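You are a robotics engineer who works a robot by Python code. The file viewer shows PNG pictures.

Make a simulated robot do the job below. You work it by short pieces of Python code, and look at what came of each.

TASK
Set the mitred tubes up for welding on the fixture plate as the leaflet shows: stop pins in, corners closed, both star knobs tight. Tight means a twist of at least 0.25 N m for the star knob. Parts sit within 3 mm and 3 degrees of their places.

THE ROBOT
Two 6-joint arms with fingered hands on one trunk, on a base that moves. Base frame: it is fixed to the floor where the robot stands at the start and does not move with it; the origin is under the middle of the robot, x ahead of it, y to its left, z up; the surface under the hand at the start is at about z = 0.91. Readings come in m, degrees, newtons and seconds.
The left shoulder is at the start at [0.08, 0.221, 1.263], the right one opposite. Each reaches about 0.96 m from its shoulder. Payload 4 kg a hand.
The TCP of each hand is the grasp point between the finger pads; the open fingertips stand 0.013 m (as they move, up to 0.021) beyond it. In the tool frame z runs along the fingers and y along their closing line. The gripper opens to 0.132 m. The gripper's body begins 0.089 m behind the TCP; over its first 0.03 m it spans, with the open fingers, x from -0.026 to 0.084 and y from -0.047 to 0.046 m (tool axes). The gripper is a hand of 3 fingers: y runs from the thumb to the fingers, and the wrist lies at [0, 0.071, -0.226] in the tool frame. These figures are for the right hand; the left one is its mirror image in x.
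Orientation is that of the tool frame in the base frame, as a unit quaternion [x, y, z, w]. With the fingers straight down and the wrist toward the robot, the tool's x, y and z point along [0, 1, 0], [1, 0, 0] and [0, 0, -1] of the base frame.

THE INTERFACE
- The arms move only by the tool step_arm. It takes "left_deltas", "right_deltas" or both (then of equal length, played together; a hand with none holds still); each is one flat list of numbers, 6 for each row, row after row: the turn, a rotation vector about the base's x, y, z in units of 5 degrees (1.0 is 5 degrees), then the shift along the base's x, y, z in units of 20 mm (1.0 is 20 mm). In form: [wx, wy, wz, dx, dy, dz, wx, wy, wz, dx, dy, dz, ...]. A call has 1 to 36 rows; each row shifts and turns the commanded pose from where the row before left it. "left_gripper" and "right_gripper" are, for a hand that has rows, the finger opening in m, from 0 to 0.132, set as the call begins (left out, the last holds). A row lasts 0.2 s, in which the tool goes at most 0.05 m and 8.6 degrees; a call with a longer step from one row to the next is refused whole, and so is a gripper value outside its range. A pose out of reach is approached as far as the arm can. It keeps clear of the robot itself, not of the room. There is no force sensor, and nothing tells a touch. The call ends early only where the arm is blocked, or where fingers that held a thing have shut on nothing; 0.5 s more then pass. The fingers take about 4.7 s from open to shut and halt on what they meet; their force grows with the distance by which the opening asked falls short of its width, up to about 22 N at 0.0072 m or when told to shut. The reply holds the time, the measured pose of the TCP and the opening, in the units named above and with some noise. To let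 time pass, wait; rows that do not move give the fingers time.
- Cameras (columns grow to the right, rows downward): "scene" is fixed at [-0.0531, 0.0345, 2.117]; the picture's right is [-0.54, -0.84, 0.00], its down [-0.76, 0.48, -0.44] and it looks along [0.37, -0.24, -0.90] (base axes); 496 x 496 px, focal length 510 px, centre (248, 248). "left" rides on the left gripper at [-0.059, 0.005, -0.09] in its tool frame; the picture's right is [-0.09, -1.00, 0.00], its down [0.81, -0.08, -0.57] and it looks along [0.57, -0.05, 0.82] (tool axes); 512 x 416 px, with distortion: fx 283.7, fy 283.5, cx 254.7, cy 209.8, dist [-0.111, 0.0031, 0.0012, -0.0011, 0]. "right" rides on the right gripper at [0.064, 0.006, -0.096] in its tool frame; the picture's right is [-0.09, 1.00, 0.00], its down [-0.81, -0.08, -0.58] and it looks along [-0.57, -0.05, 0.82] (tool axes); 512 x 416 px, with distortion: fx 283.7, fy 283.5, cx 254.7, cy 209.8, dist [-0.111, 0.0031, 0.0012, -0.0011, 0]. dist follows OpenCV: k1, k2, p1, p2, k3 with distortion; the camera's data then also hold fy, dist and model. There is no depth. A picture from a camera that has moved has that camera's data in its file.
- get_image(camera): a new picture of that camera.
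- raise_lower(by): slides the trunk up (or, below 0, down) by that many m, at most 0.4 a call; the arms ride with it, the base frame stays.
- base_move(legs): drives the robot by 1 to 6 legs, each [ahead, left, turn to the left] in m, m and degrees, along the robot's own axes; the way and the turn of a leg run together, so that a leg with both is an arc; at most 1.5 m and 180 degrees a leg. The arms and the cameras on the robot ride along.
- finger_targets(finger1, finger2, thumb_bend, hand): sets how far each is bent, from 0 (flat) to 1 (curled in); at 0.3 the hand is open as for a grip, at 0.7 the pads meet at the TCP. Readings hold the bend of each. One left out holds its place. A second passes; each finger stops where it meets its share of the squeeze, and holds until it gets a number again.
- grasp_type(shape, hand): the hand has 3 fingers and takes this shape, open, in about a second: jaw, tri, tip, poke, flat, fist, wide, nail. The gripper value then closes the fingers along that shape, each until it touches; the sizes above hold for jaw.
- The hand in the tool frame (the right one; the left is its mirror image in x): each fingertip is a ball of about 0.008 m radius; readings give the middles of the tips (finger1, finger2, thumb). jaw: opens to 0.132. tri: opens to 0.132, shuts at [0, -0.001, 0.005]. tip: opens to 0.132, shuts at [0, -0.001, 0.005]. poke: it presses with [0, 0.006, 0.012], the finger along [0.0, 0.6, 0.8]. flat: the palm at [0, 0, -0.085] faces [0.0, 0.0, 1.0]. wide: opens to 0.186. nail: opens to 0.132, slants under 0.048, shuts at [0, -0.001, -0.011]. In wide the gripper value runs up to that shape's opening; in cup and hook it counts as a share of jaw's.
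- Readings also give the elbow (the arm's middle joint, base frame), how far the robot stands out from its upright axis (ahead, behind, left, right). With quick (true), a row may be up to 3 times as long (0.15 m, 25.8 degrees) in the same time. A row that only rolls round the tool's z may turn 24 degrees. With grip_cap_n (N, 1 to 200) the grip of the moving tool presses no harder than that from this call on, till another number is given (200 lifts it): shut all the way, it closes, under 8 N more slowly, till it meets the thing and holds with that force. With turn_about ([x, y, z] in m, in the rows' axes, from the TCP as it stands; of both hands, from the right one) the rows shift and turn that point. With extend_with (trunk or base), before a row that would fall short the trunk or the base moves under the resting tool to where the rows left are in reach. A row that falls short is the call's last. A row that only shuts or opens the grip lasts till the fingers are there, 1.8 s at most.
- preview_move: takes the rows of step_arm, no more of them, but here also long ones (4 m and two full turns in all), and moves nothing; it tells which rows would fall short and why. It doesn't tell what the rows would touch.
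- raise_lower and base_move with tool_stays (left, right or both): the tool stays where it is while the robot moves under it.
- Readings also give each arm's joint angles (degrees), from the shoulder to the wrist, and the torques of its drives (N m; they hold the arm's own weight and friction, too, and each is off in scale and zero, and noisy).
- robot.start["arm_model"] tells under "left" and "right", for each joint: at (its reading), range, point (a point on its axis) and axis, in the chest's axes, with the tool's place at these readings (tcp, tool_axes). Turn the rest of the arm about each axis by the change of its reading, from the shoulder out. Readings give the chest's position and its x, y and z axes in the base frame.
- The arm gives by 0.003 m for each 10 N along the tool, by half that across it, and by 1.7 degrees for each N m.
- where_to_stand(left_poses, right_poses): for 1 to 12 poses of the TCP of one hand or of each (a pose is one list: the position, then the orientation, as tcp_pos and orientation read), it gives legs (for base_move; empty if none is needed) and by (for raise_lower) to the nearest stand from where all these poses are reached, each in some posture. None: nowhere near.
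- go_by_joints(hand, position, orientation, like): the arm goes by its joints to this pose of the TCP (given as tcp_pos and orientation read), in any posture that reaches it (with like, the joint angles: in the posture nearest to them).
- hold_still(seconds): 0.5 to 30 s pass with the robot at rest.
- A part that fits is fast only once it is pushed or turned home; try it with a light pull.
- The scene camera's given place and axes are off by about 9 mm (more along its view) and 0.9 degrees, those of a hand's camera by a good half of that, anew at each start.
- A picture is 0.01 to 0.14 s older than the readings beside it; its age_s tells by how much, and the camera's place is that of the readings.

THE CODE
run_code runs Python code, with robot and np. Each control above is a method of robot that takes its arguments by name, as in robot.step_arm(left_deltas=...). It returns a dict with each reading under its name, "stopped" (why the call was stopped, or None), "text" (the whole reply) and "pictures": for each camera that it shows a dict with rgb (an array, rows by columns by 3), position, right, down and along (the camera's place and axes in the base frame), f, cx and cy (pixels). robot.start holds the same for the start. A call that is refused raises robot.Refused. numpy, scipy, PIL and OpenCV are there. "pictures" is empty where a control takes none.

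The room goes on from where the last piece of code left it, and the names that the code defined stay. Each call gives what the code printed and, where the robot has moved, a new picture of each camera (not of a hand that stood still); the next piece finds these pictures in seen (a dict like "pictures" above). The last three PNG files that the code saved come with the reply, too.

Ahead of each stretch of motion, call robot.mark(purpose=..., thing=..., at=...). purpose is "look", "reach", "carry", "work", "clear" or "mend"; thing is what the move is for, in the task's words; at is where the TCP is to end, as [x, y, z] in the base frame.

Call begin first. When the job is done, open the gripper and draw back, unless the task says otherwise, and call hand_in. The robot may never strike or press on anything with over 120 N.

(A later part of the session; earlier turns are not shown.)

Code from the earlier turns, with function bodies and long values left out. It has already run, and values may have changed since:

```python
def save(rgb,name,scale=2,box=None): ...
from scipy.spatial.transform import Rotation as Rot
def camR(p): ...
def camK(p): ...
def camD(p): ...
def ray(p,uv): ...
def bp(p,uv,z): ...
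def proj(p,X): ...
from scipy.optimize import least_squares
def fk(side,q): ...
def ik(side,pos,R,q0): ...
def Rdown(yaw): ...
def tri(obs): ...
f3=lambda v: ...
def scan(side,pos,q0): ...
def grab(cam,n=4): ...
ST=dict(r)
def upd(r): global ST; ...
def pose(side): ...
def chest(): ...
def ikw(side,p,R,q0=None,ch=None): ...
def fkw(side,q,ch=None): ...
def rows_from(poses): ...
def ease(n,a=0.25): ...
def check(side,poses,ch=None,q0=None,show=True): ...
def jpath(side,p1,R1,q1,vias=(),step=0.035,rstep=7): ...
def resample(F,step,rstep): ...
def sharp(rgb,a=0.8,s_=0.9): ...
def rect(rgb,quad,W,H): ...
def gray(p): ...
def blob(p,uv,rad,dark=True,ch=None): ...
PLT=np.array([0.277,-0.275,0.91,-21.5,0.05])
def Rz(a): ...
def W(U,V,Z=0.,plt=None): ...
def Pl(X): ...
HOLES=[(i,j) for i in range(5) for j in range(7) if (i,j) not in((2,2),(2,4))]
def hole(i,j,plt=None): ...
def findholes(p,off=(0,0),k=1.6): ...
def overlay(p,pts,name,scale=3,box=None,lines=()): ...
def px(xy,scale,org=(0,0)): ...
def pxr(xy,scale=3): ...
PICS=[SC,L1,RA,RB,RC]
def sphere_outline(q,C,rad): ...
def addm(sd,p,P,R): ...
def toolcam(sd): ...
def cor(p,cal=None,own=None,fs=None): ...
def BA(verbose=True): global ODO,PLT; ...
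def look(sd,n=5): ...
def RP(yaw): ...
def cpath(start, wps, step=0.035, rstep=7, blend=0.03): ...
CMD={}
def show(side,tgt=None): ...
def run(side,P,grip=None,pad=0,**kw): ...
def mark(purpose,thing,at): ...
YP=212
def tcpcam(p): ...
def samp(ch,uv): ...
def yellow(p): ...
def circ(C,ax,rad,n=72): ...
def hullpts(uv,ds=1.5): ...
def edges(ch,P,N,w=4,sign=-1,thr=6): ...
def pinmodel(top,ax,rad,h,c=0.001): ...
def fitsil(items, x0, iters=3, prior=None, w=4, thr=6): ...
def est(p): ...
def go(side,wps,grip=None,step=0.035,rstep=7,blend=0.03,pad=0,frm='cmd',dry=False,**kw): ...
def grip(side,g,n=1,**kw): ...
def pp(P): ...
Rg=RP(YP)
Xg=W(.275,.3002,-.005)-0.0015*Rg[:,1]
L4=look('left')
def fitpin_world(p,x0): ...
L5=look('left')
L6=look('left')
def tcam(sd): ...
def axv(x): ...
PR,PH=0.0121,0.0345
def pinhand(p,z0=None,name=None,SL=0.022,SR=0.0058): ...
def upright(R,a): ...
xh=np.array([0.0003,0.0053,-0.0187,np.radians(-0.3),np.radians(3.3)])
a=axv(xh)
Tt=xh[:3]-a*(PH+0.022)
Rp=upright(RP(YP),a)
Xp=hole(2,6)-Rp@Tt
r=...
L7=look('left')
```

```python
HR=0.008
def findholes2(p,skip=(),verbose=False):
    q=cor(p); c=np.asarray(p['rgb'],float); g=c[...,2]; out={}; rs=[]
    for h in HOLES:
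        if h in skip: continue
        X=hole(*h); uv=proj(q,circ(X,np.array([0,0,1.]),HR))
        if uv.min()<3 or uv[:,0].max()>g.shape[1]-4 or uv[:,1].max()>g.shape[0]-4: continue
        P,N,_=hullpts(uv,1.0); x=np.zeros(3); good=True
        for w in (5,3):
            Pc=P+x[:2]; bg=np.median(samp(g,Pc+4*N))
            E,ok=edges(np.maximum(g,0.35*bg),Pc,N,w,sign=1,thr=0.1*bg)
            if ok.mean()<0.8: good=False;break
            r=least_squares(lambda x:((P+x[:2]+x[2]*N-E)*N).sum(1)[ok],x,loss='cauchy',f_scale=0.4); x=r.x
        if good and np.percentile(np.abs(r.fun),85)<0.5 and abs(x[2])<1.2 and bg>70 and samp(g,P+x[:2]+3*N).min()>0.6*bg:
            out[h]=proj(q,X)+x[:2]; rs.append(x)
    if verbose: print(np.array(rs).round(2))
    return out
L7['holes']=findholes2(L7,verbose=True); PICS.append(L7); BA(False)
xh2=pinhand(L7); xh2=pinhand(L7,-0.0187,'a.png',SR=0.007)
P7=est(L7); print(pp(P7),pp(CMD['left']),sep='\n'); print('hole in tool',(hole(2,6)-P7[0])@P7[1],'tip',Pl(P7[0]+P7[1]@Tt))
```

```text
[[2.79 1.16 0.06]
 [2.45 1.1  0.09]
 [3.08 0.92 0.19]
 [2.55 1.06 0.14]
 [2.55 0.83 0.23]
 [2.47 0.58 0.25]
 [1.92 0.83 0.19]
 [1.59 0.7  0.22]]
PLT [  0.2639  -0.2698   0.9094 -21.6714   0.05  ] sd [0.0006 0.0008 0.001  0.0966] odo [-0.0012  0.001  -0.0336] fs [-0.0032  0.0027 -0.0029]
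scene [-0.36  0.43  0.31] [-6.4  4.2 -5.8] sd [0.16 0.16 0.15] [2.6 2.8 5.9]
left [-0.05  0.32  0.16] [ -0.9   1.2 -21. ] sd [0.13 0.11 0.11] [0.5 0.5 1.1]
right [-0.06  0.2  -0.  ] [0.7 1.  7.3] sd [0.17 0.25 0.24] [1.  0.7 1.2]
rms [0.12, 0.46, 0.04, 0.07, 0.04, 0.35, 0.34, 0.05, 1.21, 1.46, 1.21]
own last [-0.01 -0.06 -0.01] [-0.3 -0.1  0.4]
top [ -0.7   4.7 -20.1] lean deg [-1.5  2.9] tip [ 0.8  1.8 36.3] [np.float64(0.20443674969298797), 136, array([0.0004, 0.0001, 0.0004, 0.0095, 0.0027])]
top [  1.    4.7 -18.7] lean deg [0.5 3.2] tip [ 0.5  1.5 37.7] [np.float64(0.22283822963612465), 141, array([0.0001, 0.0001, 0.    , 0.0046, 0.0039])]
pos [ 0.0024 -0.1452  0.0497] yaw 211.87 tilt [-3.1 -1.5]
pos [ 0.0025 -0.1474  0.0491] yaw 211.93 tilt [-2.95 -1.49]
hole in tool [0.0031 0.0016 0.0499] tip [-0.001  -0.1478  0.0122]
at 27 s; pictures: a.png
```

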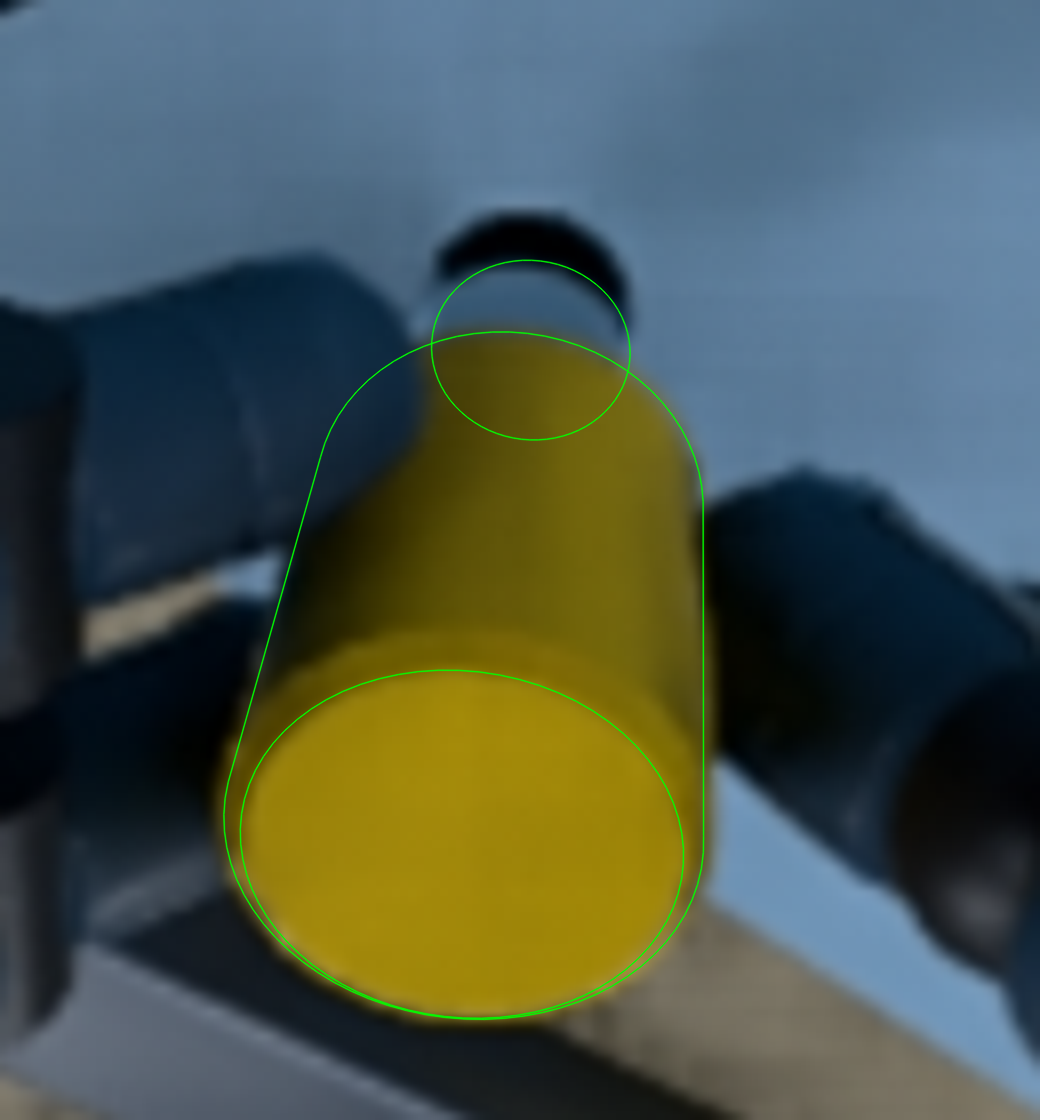

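```python
def loc(p,skip=(),add=True,verbose=False):
    p['own']=np.zeros(6); p['holes']=findholes2(p,skip,verbose)
    if len(p['holes'])<1: print('no holes'); return est(p)
    X=np.array([hole(*h) for h in p['holes']]); uv=np.array(list(p['holes'].values()))
    r=least_squares(lambda o:np.r_[(proj(cor(p,own=o),X)-uv).ravel()/0.15,o/np.r_[[np.radians(.1)]*3,[.001]*3]],np.zeros(6),loss='soft_l1',x_scale='jac')
    p['own']=r.x; print(len(X),'holes rms %.2f'%(np.sqrt((r.fun[:-6]**2).mean())*.15),'own',np.degrees(r.x[:3]).round(2),(r.x[3:]*1e3).round(1),pp(est(p)))
    if add: PICS.append(p)
    return est(p)
Tt=np.array([0.0003,0.002,0.0375]); Xp=hole(2,6)-P7[1]@Tt
r=go('left',[(Xp+[0,0,.001],P7[1])],step=0.005,frm=P7)
L8=look('left'); P8=loc(L8); print('tip',Pl(P8[0]+P8[1]@Tt))
overlay(L8,[],'a.png',8,(185,120,315,260),lines=[proj(cor(L8),circ(hole(2,6),np.array([0,0,1.]),HR))])
```

```text
left n 3 err 0.0000 margins [ 56.  89.  63. 127.  15.  66.] qend [ -51.   24.    0.   82.  -37.  -98. -105.] elbow zmin 1.12
left t=27.7 plate-pos [ 0.0052 -0.1476  0.0386] yaw 211.7 tilt [-3.  -1.5] gap 0.0170 q [ -51.   23.    0.   82.  -37.  -99. -105.] err(mm) [1.6 0.1 0.3] tau [-0.24, 21.79, -0.77, 7.67, -0.47, -0.06, 0.04]
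6 holes rms 0.07 own [ 0.01 -0.08  0.06] [ 0.9 -0.2  0.2] pos [ 0.0034 -0.148   0.0391] yaw 211.84 tilt [-3.06 -1.51]
tip [-0.0002 -0.1503  0.0017]
at 28 s; pictures: scene, left, a.png
```

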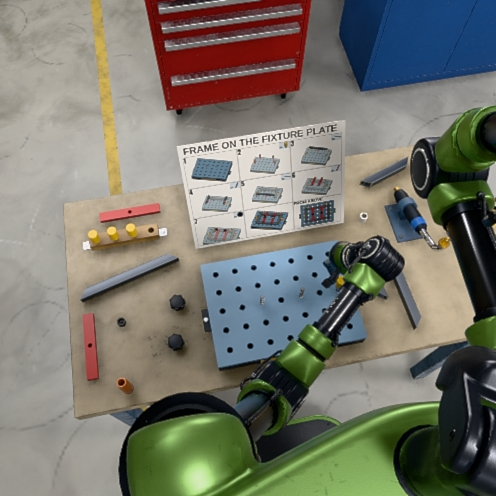

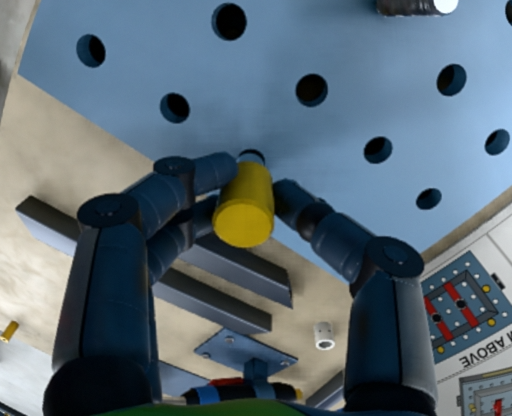

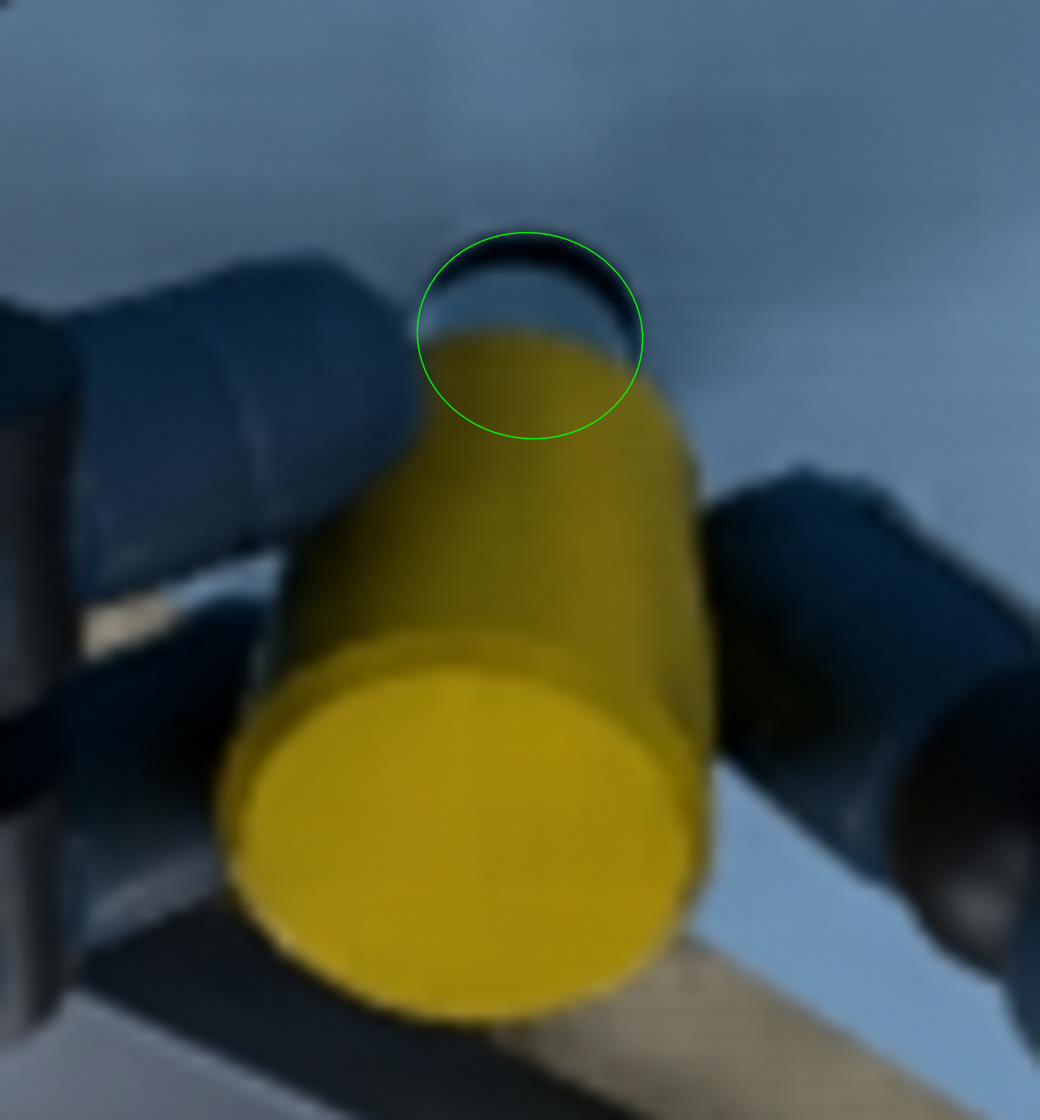

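```python
Xs=Xp+[0,0,-.0235]
mark('carry','stop pin',Xs)
r=go('left',[(Xs,P8[1])],step=0.005,frm=P8)
L9=look('left'); P9=loc(L9); x=pinhand(L9); print('top',Pl(P9[0]+P9[1]@x[:3]))
```

```text
left n 6 err 0.0000 margins [ 56.  89.  65. 127.  17.  67.] qend [ -51.   23.    0.   78.  -36.  -95. -103.] elbow zmin 1.12
left t=29.5 plate-pos [ 0.0046 -0.148   0.0151] yaw 211.9 tilt [-3.  -1.5] gap 0.0175 q [ -51.   23.    0.   79.  -37.  -95. -103.] err(mm) [ 1.  -0.3  1.3] tau [-0.8, 19.69, -0.55, 6.31, -0.02, 0.46, 0.53]
6 holes rms 0.08 own [ 0.05 -0.11 -0.02] [ 0.4 -1.3  0.3] pos [ 0.0034 -0.1481  0.0148] yaw 211.85 tilt [-2.96 -1.62]
top [ -0.8   4.8 -20.2] lean deg [-1.7  3.9] tip [ 0.9  1.  36.1] [np.float64(0.21915159381921967), 136, array([0.0004, 0.    , 0.0003, 0.0095, 0.0035])]
top [-0.0001 -0.1493  0.0353]
at 30 s; pictures: scene, left
```

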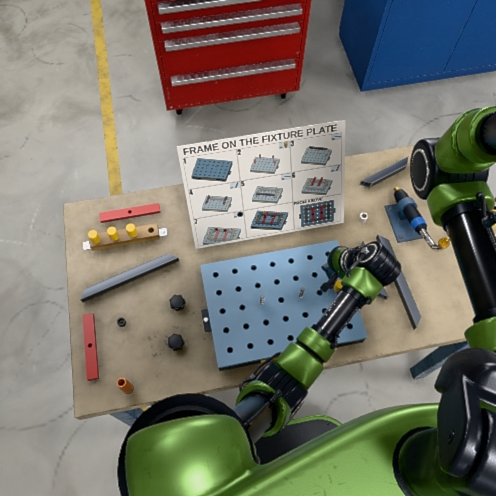

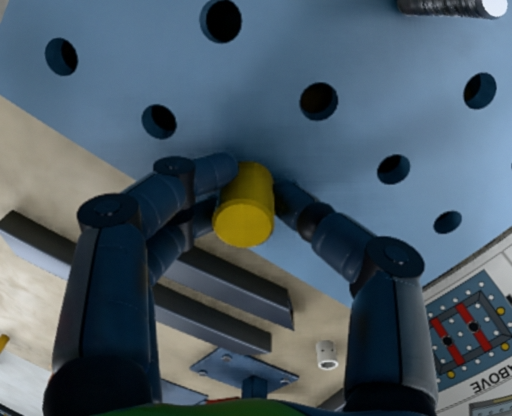

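```python
mark('clear','stop pin',Xs+[0,0,.07])
r=grip('left',0.042)
L10=look('left'); P10=loc(L10,add=False); print(fitpin_world(L10,[0,-.15,.035]))
def pin_target(V): return W(.2748,V,-.0045)-0.0036*Rg[:,1]
Rg=RP(YP); Xg=pin_target(.3502)
mark('reach','stop pin',Xg)
r=go('left',[(P10[0]+[0,0,.07],P10[1]),(W(.08,-.09,.085),Rg),(W(.12,.2,.085),Rg),(Xg+[0,0,.07],Rg),(Xg+[0,0,.012],Rg)],step=0.04,blend=0.04,frm=P10)
L11=look('left'); print(pp(est(L11)),fitpin_world(L11,[.275,.35,.011]))
```

```text
left t=31.2 plate-pos [ 0.0046 -0.1498  0.016 ] yaw 211.9 tilt [-2.5 -1.6] gap 0.0469 q [ -51.   23.    0.   79.  -37.  -95. -102.] err(mm) [ 1.  -2.1  2.2] tau [0.31, 15.81, -0.89, 4.66, -0.22, -0.17, -0.02]
[[-0.0118, 0.0286, 0.0047], [0.0117, 0.0289, 0.0051], [-0.0002, -0.0343, 0.0038]]
6 holes rms 0.05 own [ 0.01 -0.05 -0.05] [ 0.4 -1.1  1.2] pos [ 0.0037 -0.1503  0.0161] yaw 211.85 tilt [-2.54 -1.56]
(array([ 0.0002, -0.15  ,  0.0343]), np.float64(0.2461999691398784), 160, array([0.0001, 0.0001, 0.0001]))
left n 20 err 0.0000 margins [ 56.  79.  43. 126.  13.  18.] qend [   9.   37.    0.   53.  -18.  -54. -150.] elbow zmin 1.10
left t=36.3 plate-pos [0.2773 0.3542 0.0045] yaw 211.9 tilt [-0.6  0.1] gap 0.0422 q [   9.   37.    0.   54.  -18.  -55. -151.] err(mm) [-0.5  2.1 -3. ] tau [-0.88, 27.12, -0.83, 7.23, -0.44, 0.18, 0.1]
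pos [0.2776 0.3538 0.0051] yaw 211.84 tilt [-0.62  0.08] (array([0.2742, 0.3503, 0.0116]), np.float64(0.2528987378400842), 138, array([0.0001, 0.0001, 0.0002]))
at 36 s; pictures: scene, left
```

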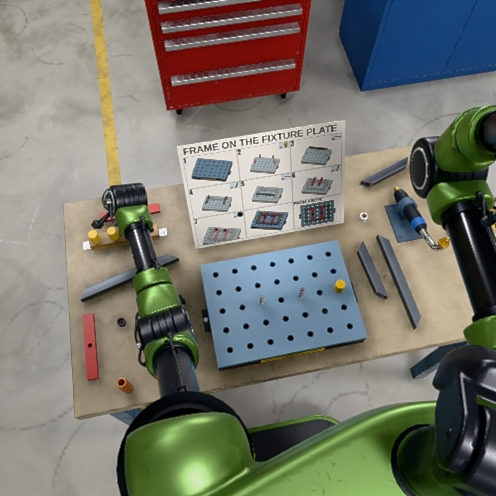

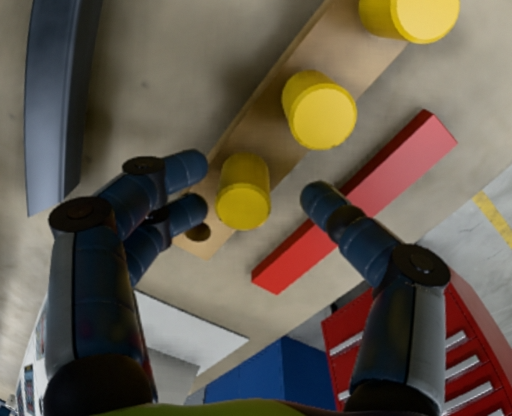

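```python
def pick_pin(L,V,h,via):
    x=fitpin_world(L,[.275,V,.011])[0]
    Xg=W(x[0],x[1],x[2]-0.0165)-0.0036*Rg[:,1]
    go('left',[(Xg,Rg)],step=0.005,frm=est(L))
    grip('left',0.0)
    assert 0.012<ST['left_finger_gap']<0.024
    La=look('left'); x=pinhand(La); x[3]+=np.radians(1.3)
    a=axv(x); Rp=upright(Rg,a) if np.hypot(*x[3:])>np.radians(1) else Rg
    Xp=hole(*h)-Rp@np.array([0,.003,.039])
    mark('carry','stop pin',Xp-[0,0,.022])
    go('left',[(Xg+[0,0,.04],Rg)],step=0.014)
    go('left',[(Xg+[0,0,.09],Rg)]+[(v,Rp) for v in via]+[(Xp+[0,0,.04],Rp),(Xp+[0,0,.010],Rp)],step=0.04,blend=0.05)
    Lb=look('left'); Pb=loc(Lb,skip=PINNED); x=pinhand(Lb,name='a.png',SR=.007)
    return Lb,Pb,x
PINNED=[(2,6)]
Lb,Pb,xb=pick_pin(L11,.35,(0,5),[W(.125,.21,.088)])
```

```text
left n 3 err 0.0000 margins [ 98.  87.  50. 145.  60.  21.] qend [   8.   37.    0.   52.  -19.  -53. -150.] elbow zmin 1.18
left t=37.6 plate-pos [ 0.2775  0.3532 -0.0057] yaw 211.8 tilt [-0.1  0. ] gap 0.0422 q [   8.   37.    0.   53.  -19.  -53. -150.] err(mm) [ 0.3  1.  -0.8] tau [0.44, 27.66, -0.69, 7.62, -0.34, 0.17, 0.11]
left t=39.3 plate-pos [ 0.2777  0.3535 -0.0059] yaw 211.8 tilt [-0.3 -0. ] gap 0.0176 q [   8.   37.    0.   52.  -19.  -53. -150.] err(mm) [ 0.5  1.3 -1. ] tau [-0.39, 27.18, -0.63, 8.25, -0.36, 0.34, 0.1]
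[[-0.0116, 0.0184, 0.0049], [0.0123, 0.0178, 0.0054], [0.0004, -0.0135, 0.0029]]
top [ -1.8   5.9 -18.4] lean deg [-2.   4.2] tip [ 0.1  1.8 37.9] [np.float64(0.16527490925016952), 131, array([0.0002, 0.    , 0.0002, 0.0053, 0.003 ])]
left n 3 err 0.0000 margins [ 99.  87.  50. 145.  55.  20.] qend [   8.   36.    0.   60.  -17.  -60. -152.] elbow zmin 1.17
left t=40.5 plate-pos [0.2783 0.3507 0.0353] yaw 211.8 tilt [-0.  -0.1] gap 0.0173 q [   8.   36.    0.   60.  -17.  -60. -152.] err(mm) [ 1.1 -1.5  0.2] tau [-0.21, 28.48, -0.57, 8.37, -0.31, 0.13, -0.05]
left n 16 err 0.0000 margins [ 68.  82.  46. 130.  20.  18.] qend [ -39.   30.    0.   73.  -34.  -91. -113.] elbow zmin 1.10
left t=44.9 plate-pos [ 0.1059 -0.0956  0.0465] yaw 212.0 tilt [-3.7 -1.6] gap 0.0169 q [ -39.   29.    0.   74.  -34.  -91. -113.] err(mm) [ 0.7  1.7 -2.1] tau [0.04, 24.19, -1.6, 8.43, -0.46, 0.01, -0.07]
4 holes rms 0.05 own [-0.01 -0.   -0.02] [-0.8  0.4  1. ] pos [ 0.1043 -0.0958  0.0465] yaw 211.90 tilt [-3.68 -1.48]
top [ -0.4   5.  -17. ] lean deg [-0.7  3.4] tip [ 0.3  1.7 39.4] [np.float64(0.12864843165715456), 133, array([0.0004, 0.    , 0.0004, 0.0091, 0.0028])]
at 45 s; pictures: scene, left, a.png
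```

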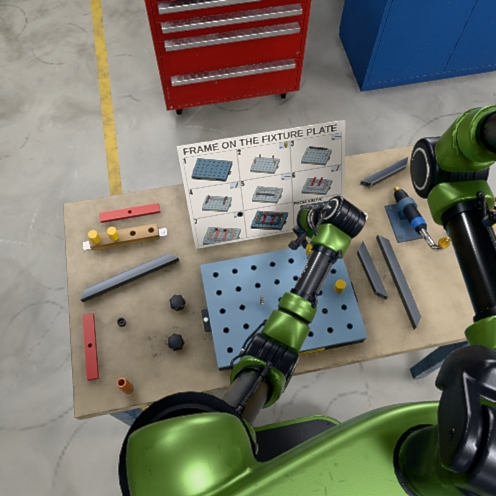

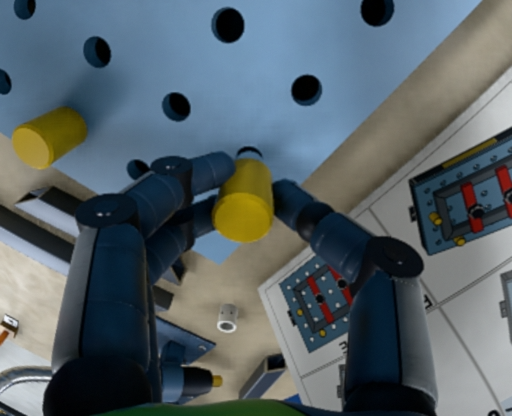

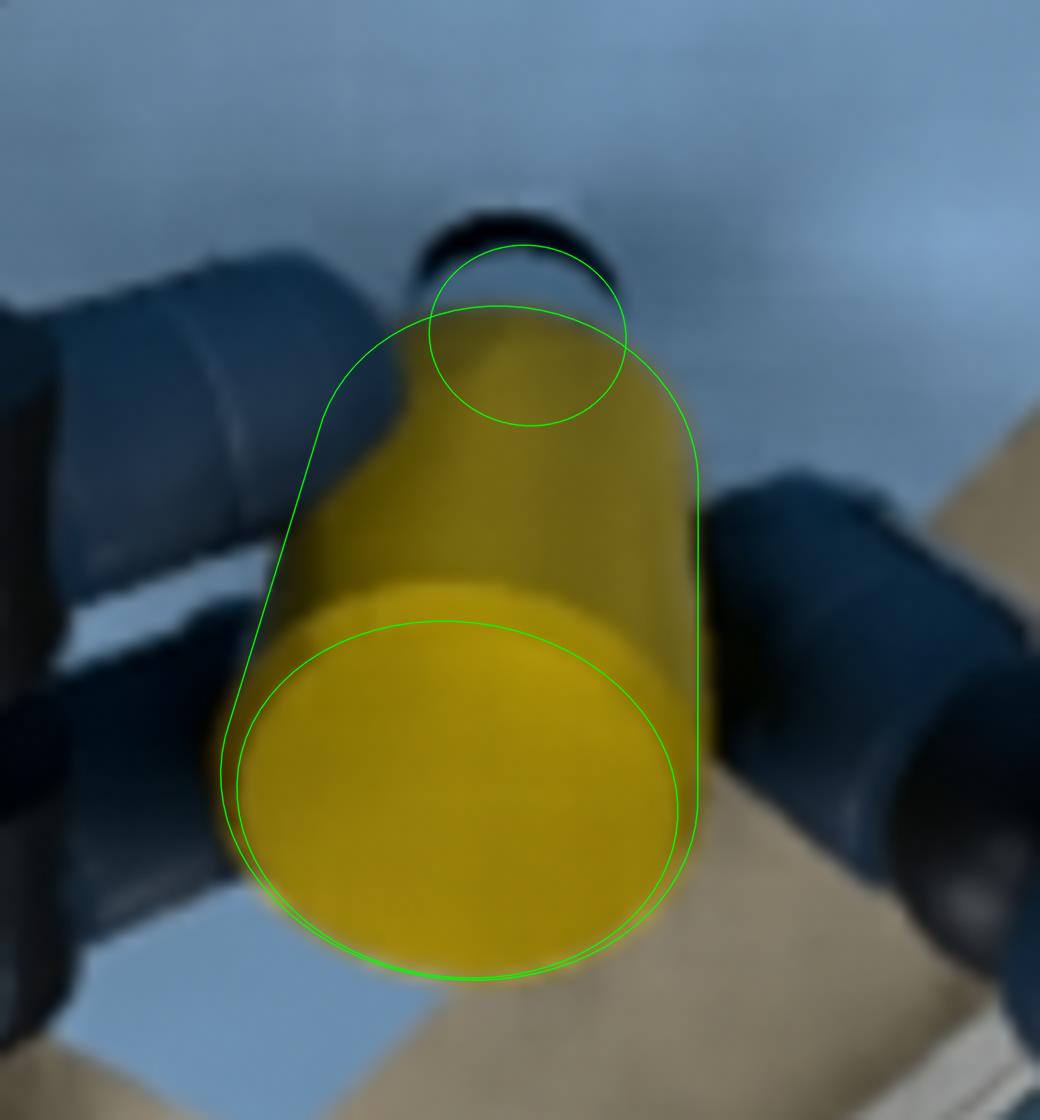

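```python
def insert_pin(Pb,Tt,h):
    Xp=hole(*h)-Pb[1]@Tt; print('tip now',Pl(Pb[0]+Pb[1]@Tt))
    go('left',[(Xp+[0,0,.002],Pb[1]),(Xp+[0,0,-.023],Pb[1])],step=0.005,blend=0.002,frm=Pb)
    L=look('left'); P=loc(L,skip=PINNED); x=pinhand(L); top=Pl(P[0]+P[1]@x[:3]); print('top',top)
    return P,top
Pc,top=insert_pin(Pb,np.array([.0003,.0027,.039]),(0,5)); PINNED.append((0,5))
```

```text
tip now [ 0.0997 -0.0985  0.0078]
left n 7 err 0.0000 margins [ 68.  94.  67. 130.  25.  59.] qend [ -39.   29.    0.   69.  -34.  -86. -110.] elbow zmin 1.14
left t=46.6 plate-pos [ 0.1053 -0.0966  0.0171] yaw 212.0 tilt [-3.9 -1.5] gap 0.0169 q [ -39.   30.    0.   69.  -34.  -87. -110.] err(mm) [0.6 0.7 1.4] tau [1.33, 25.78, -0.7, 8.2, -1.02, 0.74, 0.51]
3 holes rms 0.05 own [ 0.01 -0.02  0.05] [ 0.7 -0.1  0.5] pos [ 0.1048 -0.0977  0.017 ] yaw 211.89 tilt [-3.94 -1.43]
top [ -1.    5.1 -17.8] lean deg [-1.  3.] tip [-0.   2.2 38.7] [np.float64(0.1523527903944455), 137, array([0.0003, 0.    , 0.0003, 0.0072, 0.0023])]
top [ 0.1011 -0.0991  0.035 ]
at 47 s; pictures: scene, left
```

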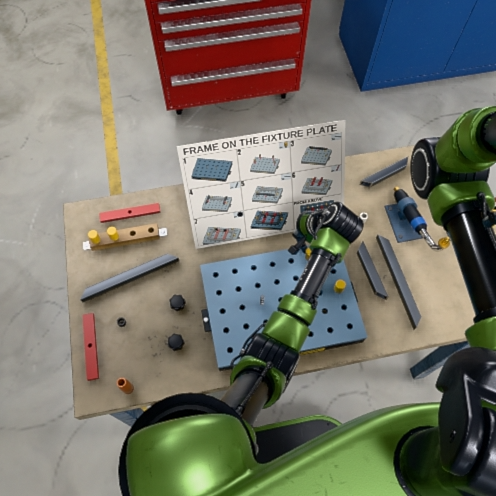

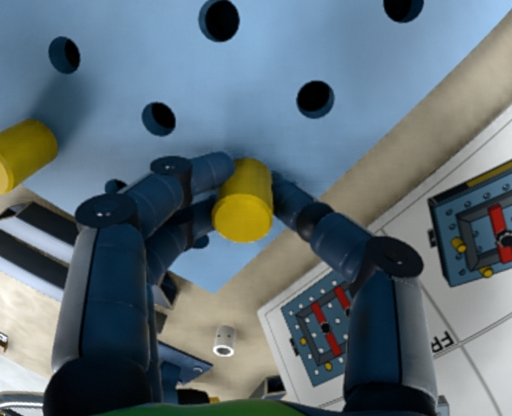

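```python
def next_pin(h,V,via):
    X,R=CMD['left']; mark('clear','stop pin',X+[0,0,.07])
    grip('left',0.042)
    L=look('left'); loc(L,skip=PINNED,add=False); print('released',fitpin_world(L,Pl(hole(*h))+[0,0,.035])[0])
    Xg=pin_target(V); mark('reach','stop pin',Xg)
    go('left',[(X+[0,0,.072],R)]+[(v,Rg) for v in via]+[(Xg+[0,0,.07],Rg),(Xg+[0,0,.012],Rg)],step=0.04,blend=0.04)
    L=look('left'); x=fitpin_world(L,[.275,V,.011]); print(pp(est(L)),x)
    assert np.abs(x[0]-[.2745,V,.011]).max()<0.003
    return L
L12=next_pin((0,5),.40,[W(.125,.21,.088)])
Lb,Pb,xb=pick_pin(L12,.40,(0,1),[W(.15,.22,.085)])
```

```text
left t=48.0 plate-pos [ 0.1082 -0.097   0.0148] yaw 212.0 tilt [-3.5 -1.6] gap 0.0433 q [ -39.   30.    0.   69.  -34.  -86. -110.] err(mm) [ 3.6  0.3 -0.9] tau [0.04, 24.05, -0.72, 6.86, -0.46, -0.01, -0.03]
[[-0.012, 0.0304, 0.0054], [0.0125, 0.0301, 0.0058], [-0.0008, -0.0299, 0.0038]]
3 holes rms 0.08 own [ 0.03 -0.01 -0.05] [-0.1 -1.1  0. ] pos [ 0.1065 -0.0978  0.0166] yaw 211.90 tilt [-3.64 -1.56]
released [ 0.1001 -0.0997  0.0346]
left n 19 err 0.0000 margins [ 68.  80.  43. 130.  19.  14.] qend [  13.   39.    0.   50.  -15.  -52. -155.] elbow zmin 1.10
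left t=53.2 plate-pos [0.2819 0.4017 0.0081] yaw 212.1 tilt [-0.1 -0.2] gap 0.0430 q [  13.   39.    0.   50.  -16.  -52. -155.] err(mm) [ 4.1 -0.2  0.6] tau [-0.96, 26.52, -0.64, 7.95, -0.35, 0.08, 0.08]
pos [0.2817 0.3995 0.0085] yaw 212.20 tilt [-0.01 -0.13] (array([0.2742, 0.3994, 0.0106]), np.float64(0.31043137992418224), 142, array([0.0001, 0.0001, 0.0003]))
left n 4 err 0.0000 margins [ 94.  84.  45. 148.  64.  17.] qend [  13.   39.    0.   47.  -16.  -49. -154.] elbow zmin 1.19
left t=54.5 plate-pos [ 0.2762  0.4026 -0.0061] yaw 212.1 tilt [-0.1 -0.2] gap 0.0430 q [  13.   38.    0.   50.  -16.  -50. -155.] err(mm) [-1.1  1.3 -0.1] tau [0.04, 26.99, -0.76, 8.1, -0.23, 0.16, -0.09]
left t=56.4 plate-pos [ 0.276   0.4026 -0.0065] yaw 212.1 tilt [-0.1 -0.2] gap 0.0165 q [  13.   38.    0.   50.  -16.  -50. -155.] err(mm) [-1.3  1.3 -0.5] tau [0.01, 27.9, -0.68, 7.65, -0.48, 0.2, 0.02]
[[-0.0121, 0.0152, 0.0045], [0.0118, 0.0165, 0.0051], [-0.0004, -0.0163, 0.0033]]
top [ -1.2   3.1 -19.7] lean deg [-2.8  3. ] tip [ 1.5  0.2 36.6] [np.float64(0.2019206284355164), 135, array([0.0004, 0.    , 0.0003, 0.008 , 0.0029])]
left n 3 err 0.0000 margins [ 94.  85.  45. 148.  58.  15.] qend [  13.   38.    0.   56.  -15.  -57. -157.] elbow zmin 1.18
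left t=57.5 plate-pos [0.2754 0.403  0.0323] yaw 212.1 tilt [-0.1 -0.2] gap 0.0164 q [  13.   37.    0.   58.  -14.  -57. -157.] err(mm) [-1.9  1.7 -1.7] tau [-0.25, 28.31, -1.19, 8.82, -0.23, 0.19, 0.0]
left n 12 err 0.0000 margins [ 87.  80.  47. 135.  24.  13.] qend [ -20.   14.    0.   97.  -29.  -88. -133.] elbow zmin 1.10
left t=61.1 plate-pos [0.1076 0.1008 0.0482] yaw 212.1 tilt [-3.4 -0.6] gap 0.0164 q [ -20.   14.    0.   97.  -29.  -88. -133.] err(mm) [ 2.8 -1.  -0.5] tau [0.02, 18.44, -1.04, 7.53, -0.43, 0.13, 0.02]
6 holes rms 0.08 own [-0.07 -0.05 -0.02] [1.1 1.3 0.8] pos [0.1071 0.1003 0.0481] yaw 212.09 tilt [-3.53 -0.43]
top [  4.1   3.7 -15.7] lean deg [4.2 4.1] tip [-0.1 -0.3 40.5] [np.float64(0.17638999123107624), 136, array([0.0004, 0.    , 0.0003, 0.0104, 0.0037])]
at 61 s; pictures: scene, left, a.png
```

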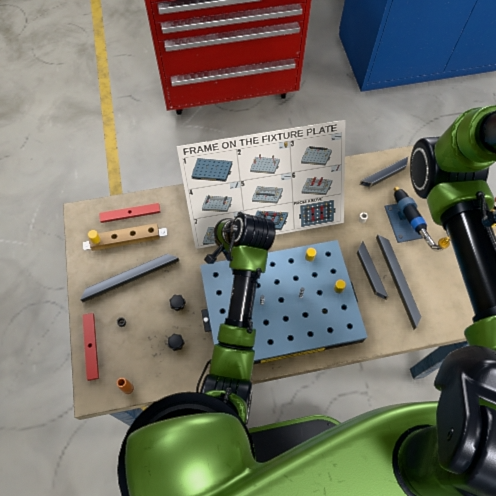

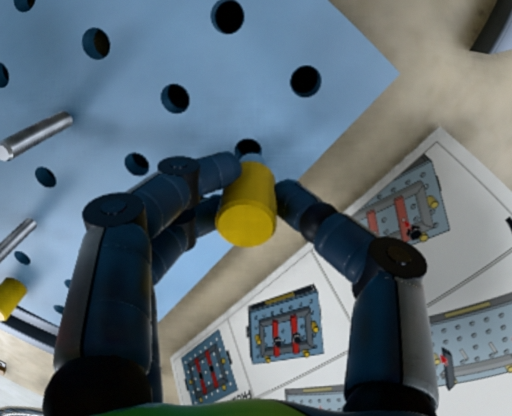

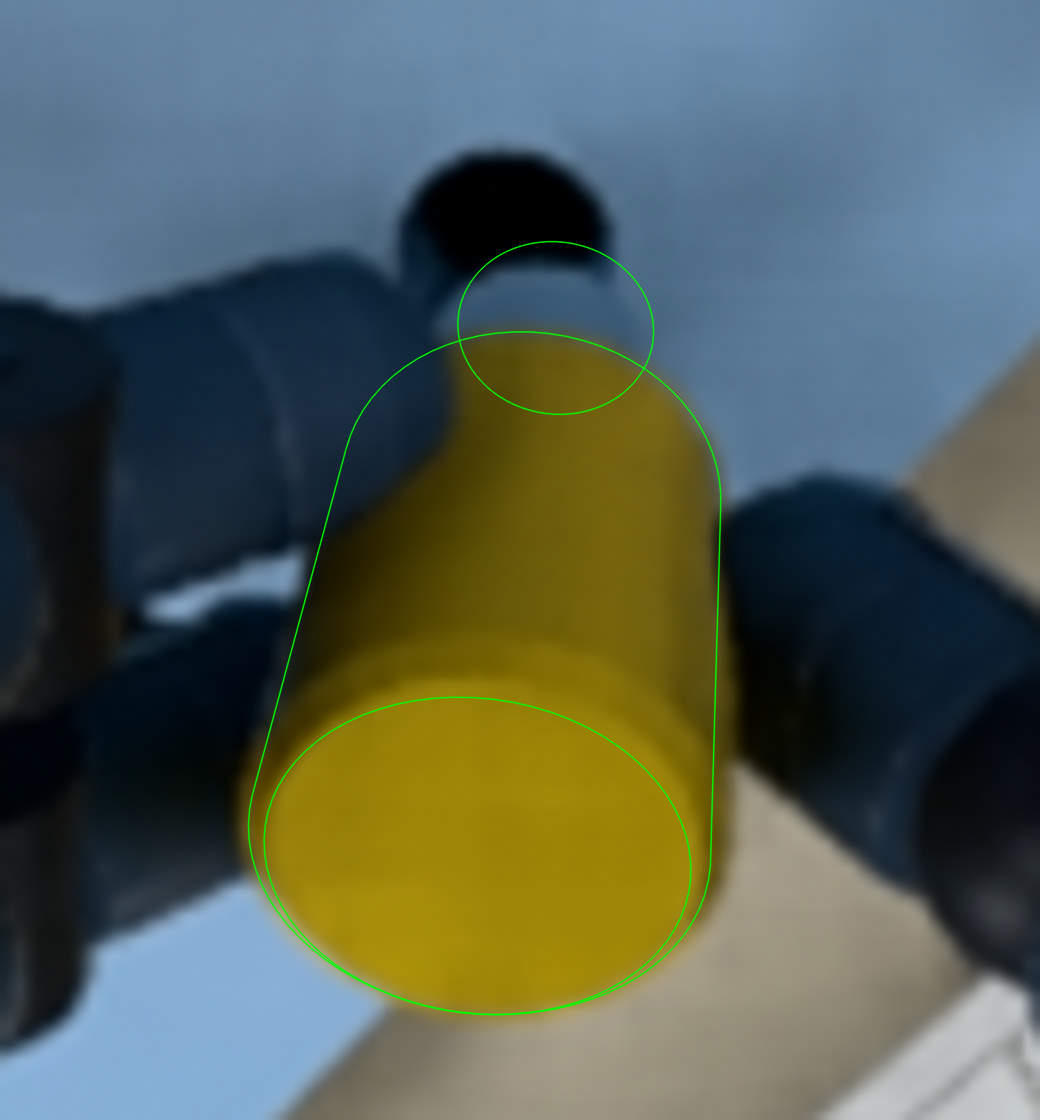

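```python
def insert_pin2(Pb,Tt,h):
    Xp=hole(*h)-Pb[1]@Tt; print('tip now',Pl(Pb[0]+Pb[1]@Tt))
    go('left',[(Xp+[0,0,.0015],Pb[1])],step=0.005,frm=Pb)
    L=look('left'); P=loc(L,skip=PINNED); e=Pl(P[0]+P[1]@Tt)-Pl(hole(*h)); print('tip err',e)
    overlay(L,[],'a.png',6,(185,120,315,260),lines=[proj(cor(L),circ(hole(*h),np.array([0,0,1.]),HR))])
    assert np.hypot(*e[:2])<0.001
    go('left',[(Xp+[0,0,-.023],P[1])],step=0.005,frm=P)
    L=look('left'); P=loc(L,skip=PINNED); x=pinhand(L,Tt[2]-.0565); top=Pl(P[0]+P[1]@x[:3]); print('top',top)
    return P,top
Pc,top=insert_pin2(Pb,np.array([.0003,.0009,.0375]),(0,1)); PINNED.append((0,1))
```

```text
tip now [0.1042 0.0993 0.0107]
left n 3 err 0.0000 margins [ 86.  80.  51. 135.  27.  39.] qend [ -21.   14.    0.   96.  -29.  -87. -132.] elbow zmin 1.10
left t=62.0 plate-pos [0.0992 0.1036 0.0388] yaw 212.1 tilt [-3.4 -0.5] gap 0.0164 q [ -20.   13.    0.   97.  -29.  -87. -132.] err(mm) [-3.7  2.6 -0.1] tau [-0.04, 18.47, -0.69, 8.28, -0.51, 0.15, 0.04]
5 holes rms 0.05 own [ 0.02 -0.04  0.01] [ 0.6 -0.8 -0.5] pos [0.0998 0.1035 0.0393] yaw 212.10 tilt [-3.42 -0.44]
tip err [-0.003   0.0025  0.0019]
Traceback (most recent call last):
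  File "code26", line 11, in <module>
    Pc,top=insert_pin2(Pb,np.array([.0003,.0009,.0375]),(0,1)); PINNED.append((0,1))
           ~~~~~~~~~~~^^^^^^^^^^^^^^^^^^^^^^^^^^^^^^^^^^^^^^^^
  File "code26", line 7, in insert_pin2
    assert np.hypot(*e[:2])<0.001
           ^^^^^^^^^^^^^^^^^^^^^^
AssertionError
at 62 s; pictures: scene, left, a.png
```

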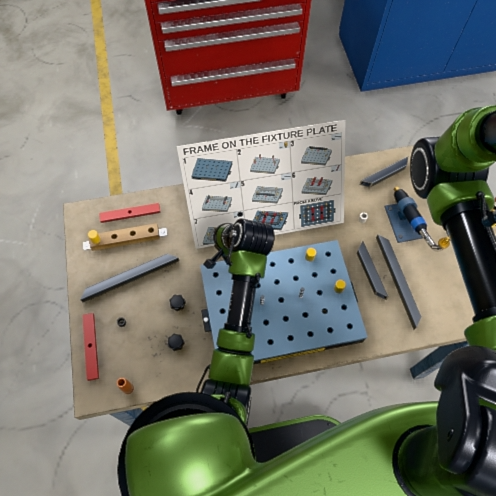

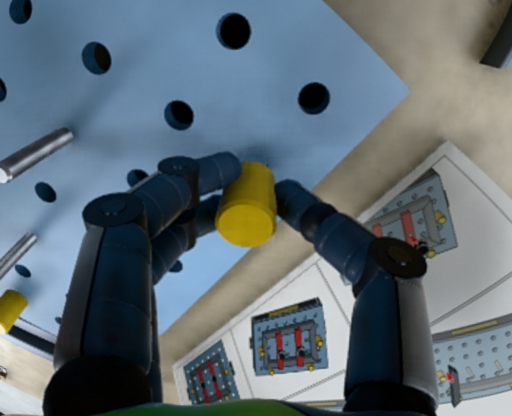

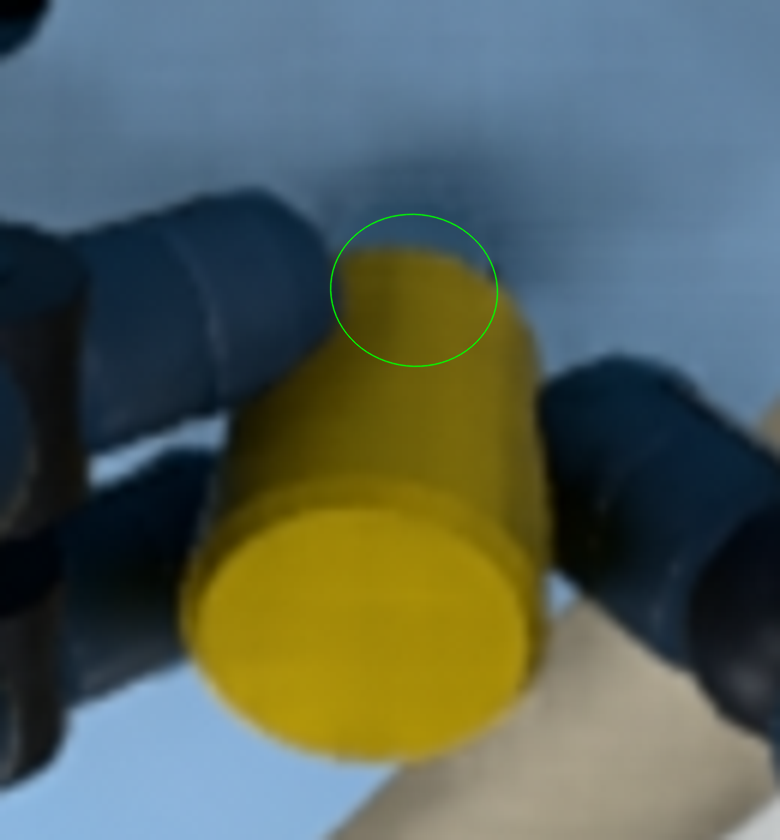

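```python
Pb=est(PICS[-1]); Tt=np.array([.0003,.0009,.0375]); h=(0,1)
L=look('left'); Pb=loc(L,skip=PINNED,add=False)
Xp=hole(*h)-Pb[1]@Tt
go('left',[(Xp+[0,0,.001],Pb[1])],step=0.003,frm=Pb,pad=1)
L=look('left'); P=loc(L,skip=PINNED); e=Pl(P[0]+P[1]@Tt)-Pl(hole(*h)); print('tip err',e)
overlay(L,[],'a.png',6,(185,120,315,260),lines=[proj(cor(L),circ(hole(*h),np.array([0,0,1.]),HR))]);
```

```text
5 holes rms 0.05 own [ 0.02 -0.04  0.01] [ 0.6 -0.8 -0.5] pos [0.0998 0.1035 0.0393] yaw 212.10 tilt [-3.42 -0.44]
left n 2 err 0.0000 margins [ 86.  79.  50. 135.  28.  40.] qend [ -21.   14.    0.   96.  -29.  -87. -132.] elbow zmin 1.10
left t=63.0 plate-pos [0.1033 0.1022 0.0383] yaw 212.1 tilt [-3.5 -0.3] gap 0.0165 q [ -21.   14.    0.   96.  -30.  -87. -132.] err(mm) [ 0.5  1.2 -0.1] tau [-0.26, 18.98, -1.02, 7.57, -0.52, 0.16, 0.1]
4 holes rms 0.06 own [ 0.02 -0.04  0.09] [ 1. -0. -0.] pos [0.1023 0.1007 0.0377] yaw 212.09 tilt [-3.37 -0.49]
tip err [-0.0005 -0.0003  0.0003]
at 63 s; pictures: scene, left, a.png
```

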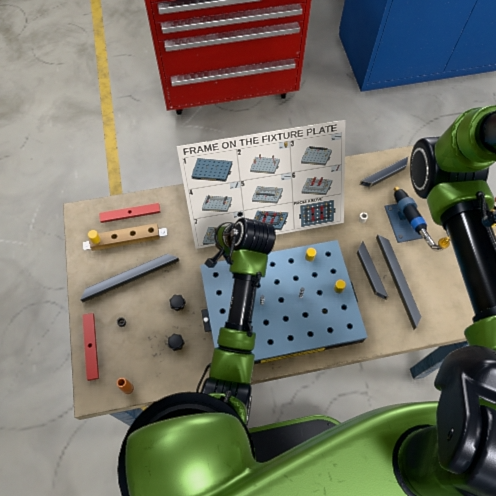

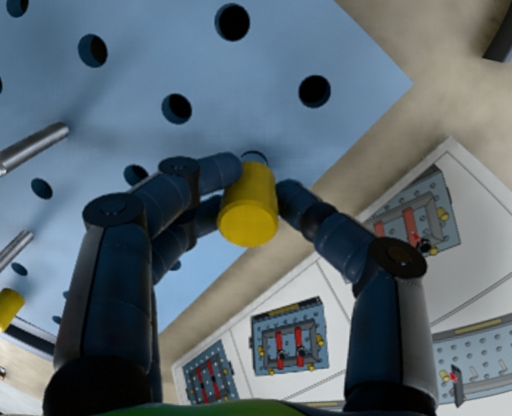

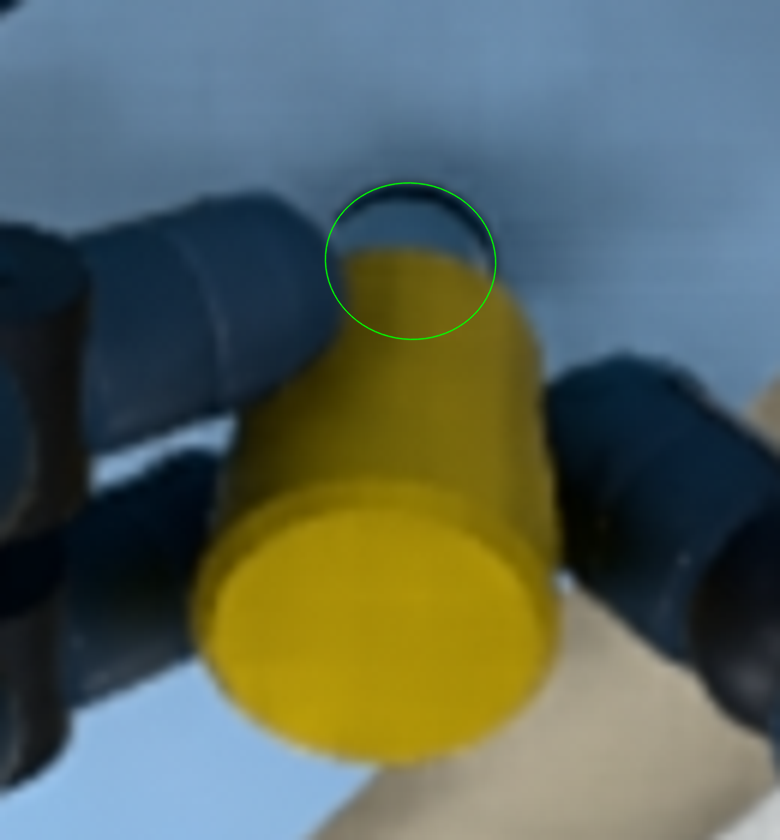

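```python
go('left',[(Xp+[0,0,-.0225],P[1])],step=0.005)
L=look('left'); P=loc(L,skip=PINNED); x=pinhand(L,-.019); print('top',Pl(P[0]+P[1]@x[:3])); PINNED.append((0,1))
```

```text
left n 6 err 0.0000 margins [ 86.  79.  51. 135.  28.  40.] qend [ -21.   13.    0.   93.  -29.  -83. -130.] elbow zmin 1.10
left t=64.7 plate-pos [0.1024 0.1012 0.0173] yaw 212.3 tilt [-3.5 -0.4] gap 0.0168 q [ -21.   13.    0.   94.  -30.  -84. -130.] err(mm) [-0.4  0.2  2.4] tau [-0.33, 17.87, -1.0, 6.98, -0.23, 0.86, 0.58]
4 holes rms 0.04 own [ 0.   -0.   -0.01] [-0.  -0.3  1.2] pos [0.1027 0.1008 0.0173] yaw 212.07 tilt [-3.62 -0.37]
top [  0.6   2.7 -19. ] lean deg [0.4 2.2] tip [ 0.2  0.5 37.4] [np.float64(0.12880505733312475), 142, array([0.0001, 0.    , 0.0001, 0.0041, 0.0025])]
top [0.1019 0.099  0.0364]
at 65 s; pictures: scene, left
```

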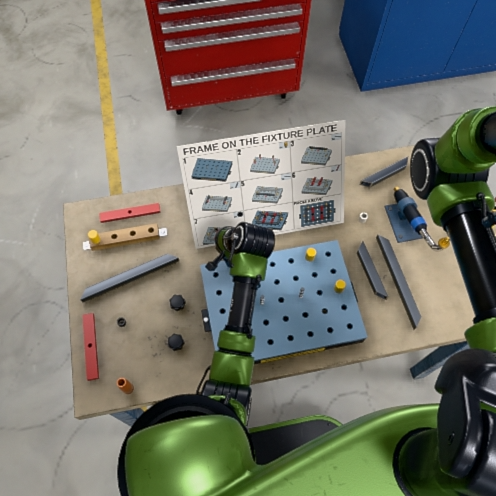

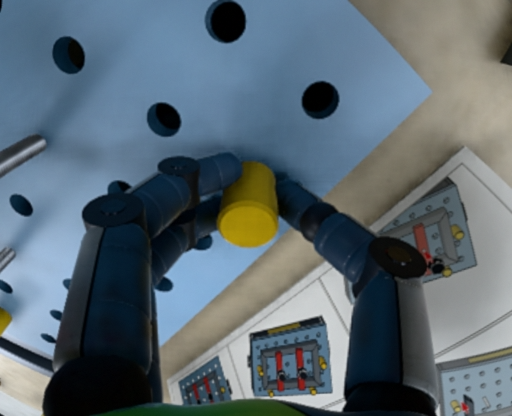

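```python
def next_pin(h,V,via):
    X,R=CMD['left']; mark('clear','stop pin',X+[0,0,.07])
    grip('left',0.042)
    L=look('left'); loc(L,skip=PINNED,add=False); t=fitpin_world(L,Pl(hole(*h))+[0,0,.035])[0]; print('released',t)
    assert t[2]<0.036
    Xg=pin_target(V); mark('reach','stop pin',Xg)
    go('left',[(X+[0,0,.06],R)]+[(v,Rg) for v in via]+[(Xg+[0,0,.065],Rg),(Xg+[0,0,.012],Rg)],step=0.035,blend=0.04,pad=2)
    L=look('left'); x=fitpin_world(L,[.275,V,.011]); print(pp(est(L)),x)
    assert np.abs(x[0]-[.2745,V,.011]).max()<0.003
    return L
def pick_pin(L,V,h,via):
    x=fitpin_world(L,[.275,V,.011])[0]
    Xg=W(x[0],x[1],x[2]-0.0165)-0.003*Rg[:,1]
    go('left',[(Xg,Rg)],step=0.005,frm=est(L))
    grip('left',0.0)
    assert 0.012<ST['left_finger_gap']<0.024
    La=look('left'); x=pinhand(La)
    Rp=upright(Rg,axv([0,0,0,0,np.radians(3)]))
    Xp=hole(*h)-Rp@np.array([0,.002,.039])
    mark('carry','stop pin',Xp-[0,0,.022])
    go('left',[(Xg+[0,0,.04],Rg)],step=0.014)
    go('left',[(Xg+[0,0,.08],Rg)]+[(v,Rp) for v in via]+[(Xp+[0,0,.035],Rp),(Xp+[0,0,.010],Rp)],step=0.035,blend=0.05,pad=2)
    Lb=look('left'); Pb=loc(Lb,skip=PINNED); x=pinhand(Lb,name='a.png',SR=.007)
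    return Lb,Pb,x
L13=next_pin((0,1),.45,[W(.15,.23,.075)])
Lb,Pb,xb=pick_pin(L13,.45,(2,0),[])
```

```text
left t=66.4 plate-pos [0.1047 0.1    0.0177] yaw 212.3 tilt [-3.3 -0.4] gap 0.0475 q [ -21.   13.    0.   94.  -30.  -84. -130.] err(mm) [ 1.9 -1.   2.8] tau [-0.04, 15.03, -0.72, 6.52, -0.25, -0.17, -0.02]
[[-0.0126, 0.0295, 0.005], [0.0115, 0.0291, 0.0049], [0.0002, -0.0353, 0.0045]]
5 holes rms 0.09 own [-0.02 -0.03  0.02] [ 0.4  0.6 -0.7] pos [0.1042 0.1001 0.0162] yaw 212.10 tilt [-3.3  -0.34]
released [0.1002 0.1    0.0342]
left n 16 err 0.0000 margins [ 87.  79.  41. 135.  25.  10.] qend [  18.   43.    0.   43.  -13.  -47. -160.] elbow zmin 1.10
left t=70.8 plate-pos [0.2781 0.4537 0.0067] yaw 212.1 tilt [-0.1 -0.3] gap 0.0412 q [  18.   42.    0.   46.  -12.  -49. -160.] err(mm) [ 0.3  1.8 -0.8] tau [-0.43, 28.03, -0.92, 8.1, -0.27, 0.06, -0.12]
pos [0.2759 0.4513 0.0058] yaw 212.04 tilt [-0.22 -0.18] (array([0.2726, 0.4497, 0.0103]), np.float64(0.24342492241606806), 141, array([0.0001, 0.0001, 0.0002]))
left n 3 err 0.0000 margins [ 89.  82.  40. 151.  67.  12.] qend [  17.   42.    0.   42.  -13.  -46. -159.] elbow zmin 1.20
left t=71.9 plate-pos [ 0.277   0.4512 -0.0051] yaw 212.1 tilt [0.4 0.2] gap 0.0412 q [  18.   41.    0.   44.  -13.  -47. -160.] err(mm) [ 1.9 -0.1  1.1] tau [-0.36, 28.35, -1.02, 7.32, -0.39, 0.27, 0.05]
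left t=73.5 plate-pos [ 0.2773  0.4511 -0.0055] yaw 212.1 tilt [0.4 0.2] gap 0.0169 q [  18.   41.    0.   44.  -13.  -47. -160.] err(mm) [ 2.2 -0.1  0.7] tau [-0.3, 27.3, -1.01, 7.67, -0.26, 0.16, 0.02]
[[-0.0118, 0.0181, 0.0049], [0.0125, 0.0164, 0.0046], [0.0004, -0.0143, 0.0032]]
top [ -3.2   5.1 -17.6] lean deg [-2.7  3.1] tip [-0.5  2.  38.7] [np.float64(0.18101742680647703), 133, array([0.0003, 0.    , 0.0003, 0.0064, 0.0026])]
left n 3 err 0.0000 margins [ 90.  82.  40. 151.  61.  10.] qend [  17.   41.    0.   51.  -12.  -54. -162.] elbow zmin 1.19
left t=74.8 plate-pos [0.279  0.4529 0.0354] yaw 212.1 tilt [0.4 0.2] gap 0.0168 q [  18.   40.    0.   52.  -12.  -54. -162.] err(mm) [3.9 1.6 1.6] tau [-0.47, 28.54, -1.2, 8.77, -0.24, 0.24, -0.07]
left n 15 err 0.0000 margins [ 89.  63.  27. 136.  22.   9.] qend [ -18.   -3.    0.  118.  -28.  -90. -136.] elbow zmin 1.07
left t=78.8 plate-pos [0.0039 0.1518 0.0493] yaw 212.1 tilt [-2.2 -1.5] gap 0.0171 q [ -18.   -3.    0.  119.  -28.  -89. -136.] err(mm) [ 0.4 -0.4  0.5] tau [0.45, 11.04, -0.99, 8.02, -0.43, 0.21, -0.06]
14 holes rms 0.09 own [ 0.04 -0.03 -0.12] [0.3 1.  0.1] pos [0.0035 0.152  0.0496] yaw 212.04 tilt [-2.2  -1.42]
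top [ -2.7   4.2 -17.4] lean deg [-2.4  1.5] tip [-0.3  2.7 39.1] [np.float64(0.17864906072347253), 134, array([0.0004, 0.0001, 0.0003, 0.0079, 0.0029])]
at 79 s; pictures: scene, left, a.png
```

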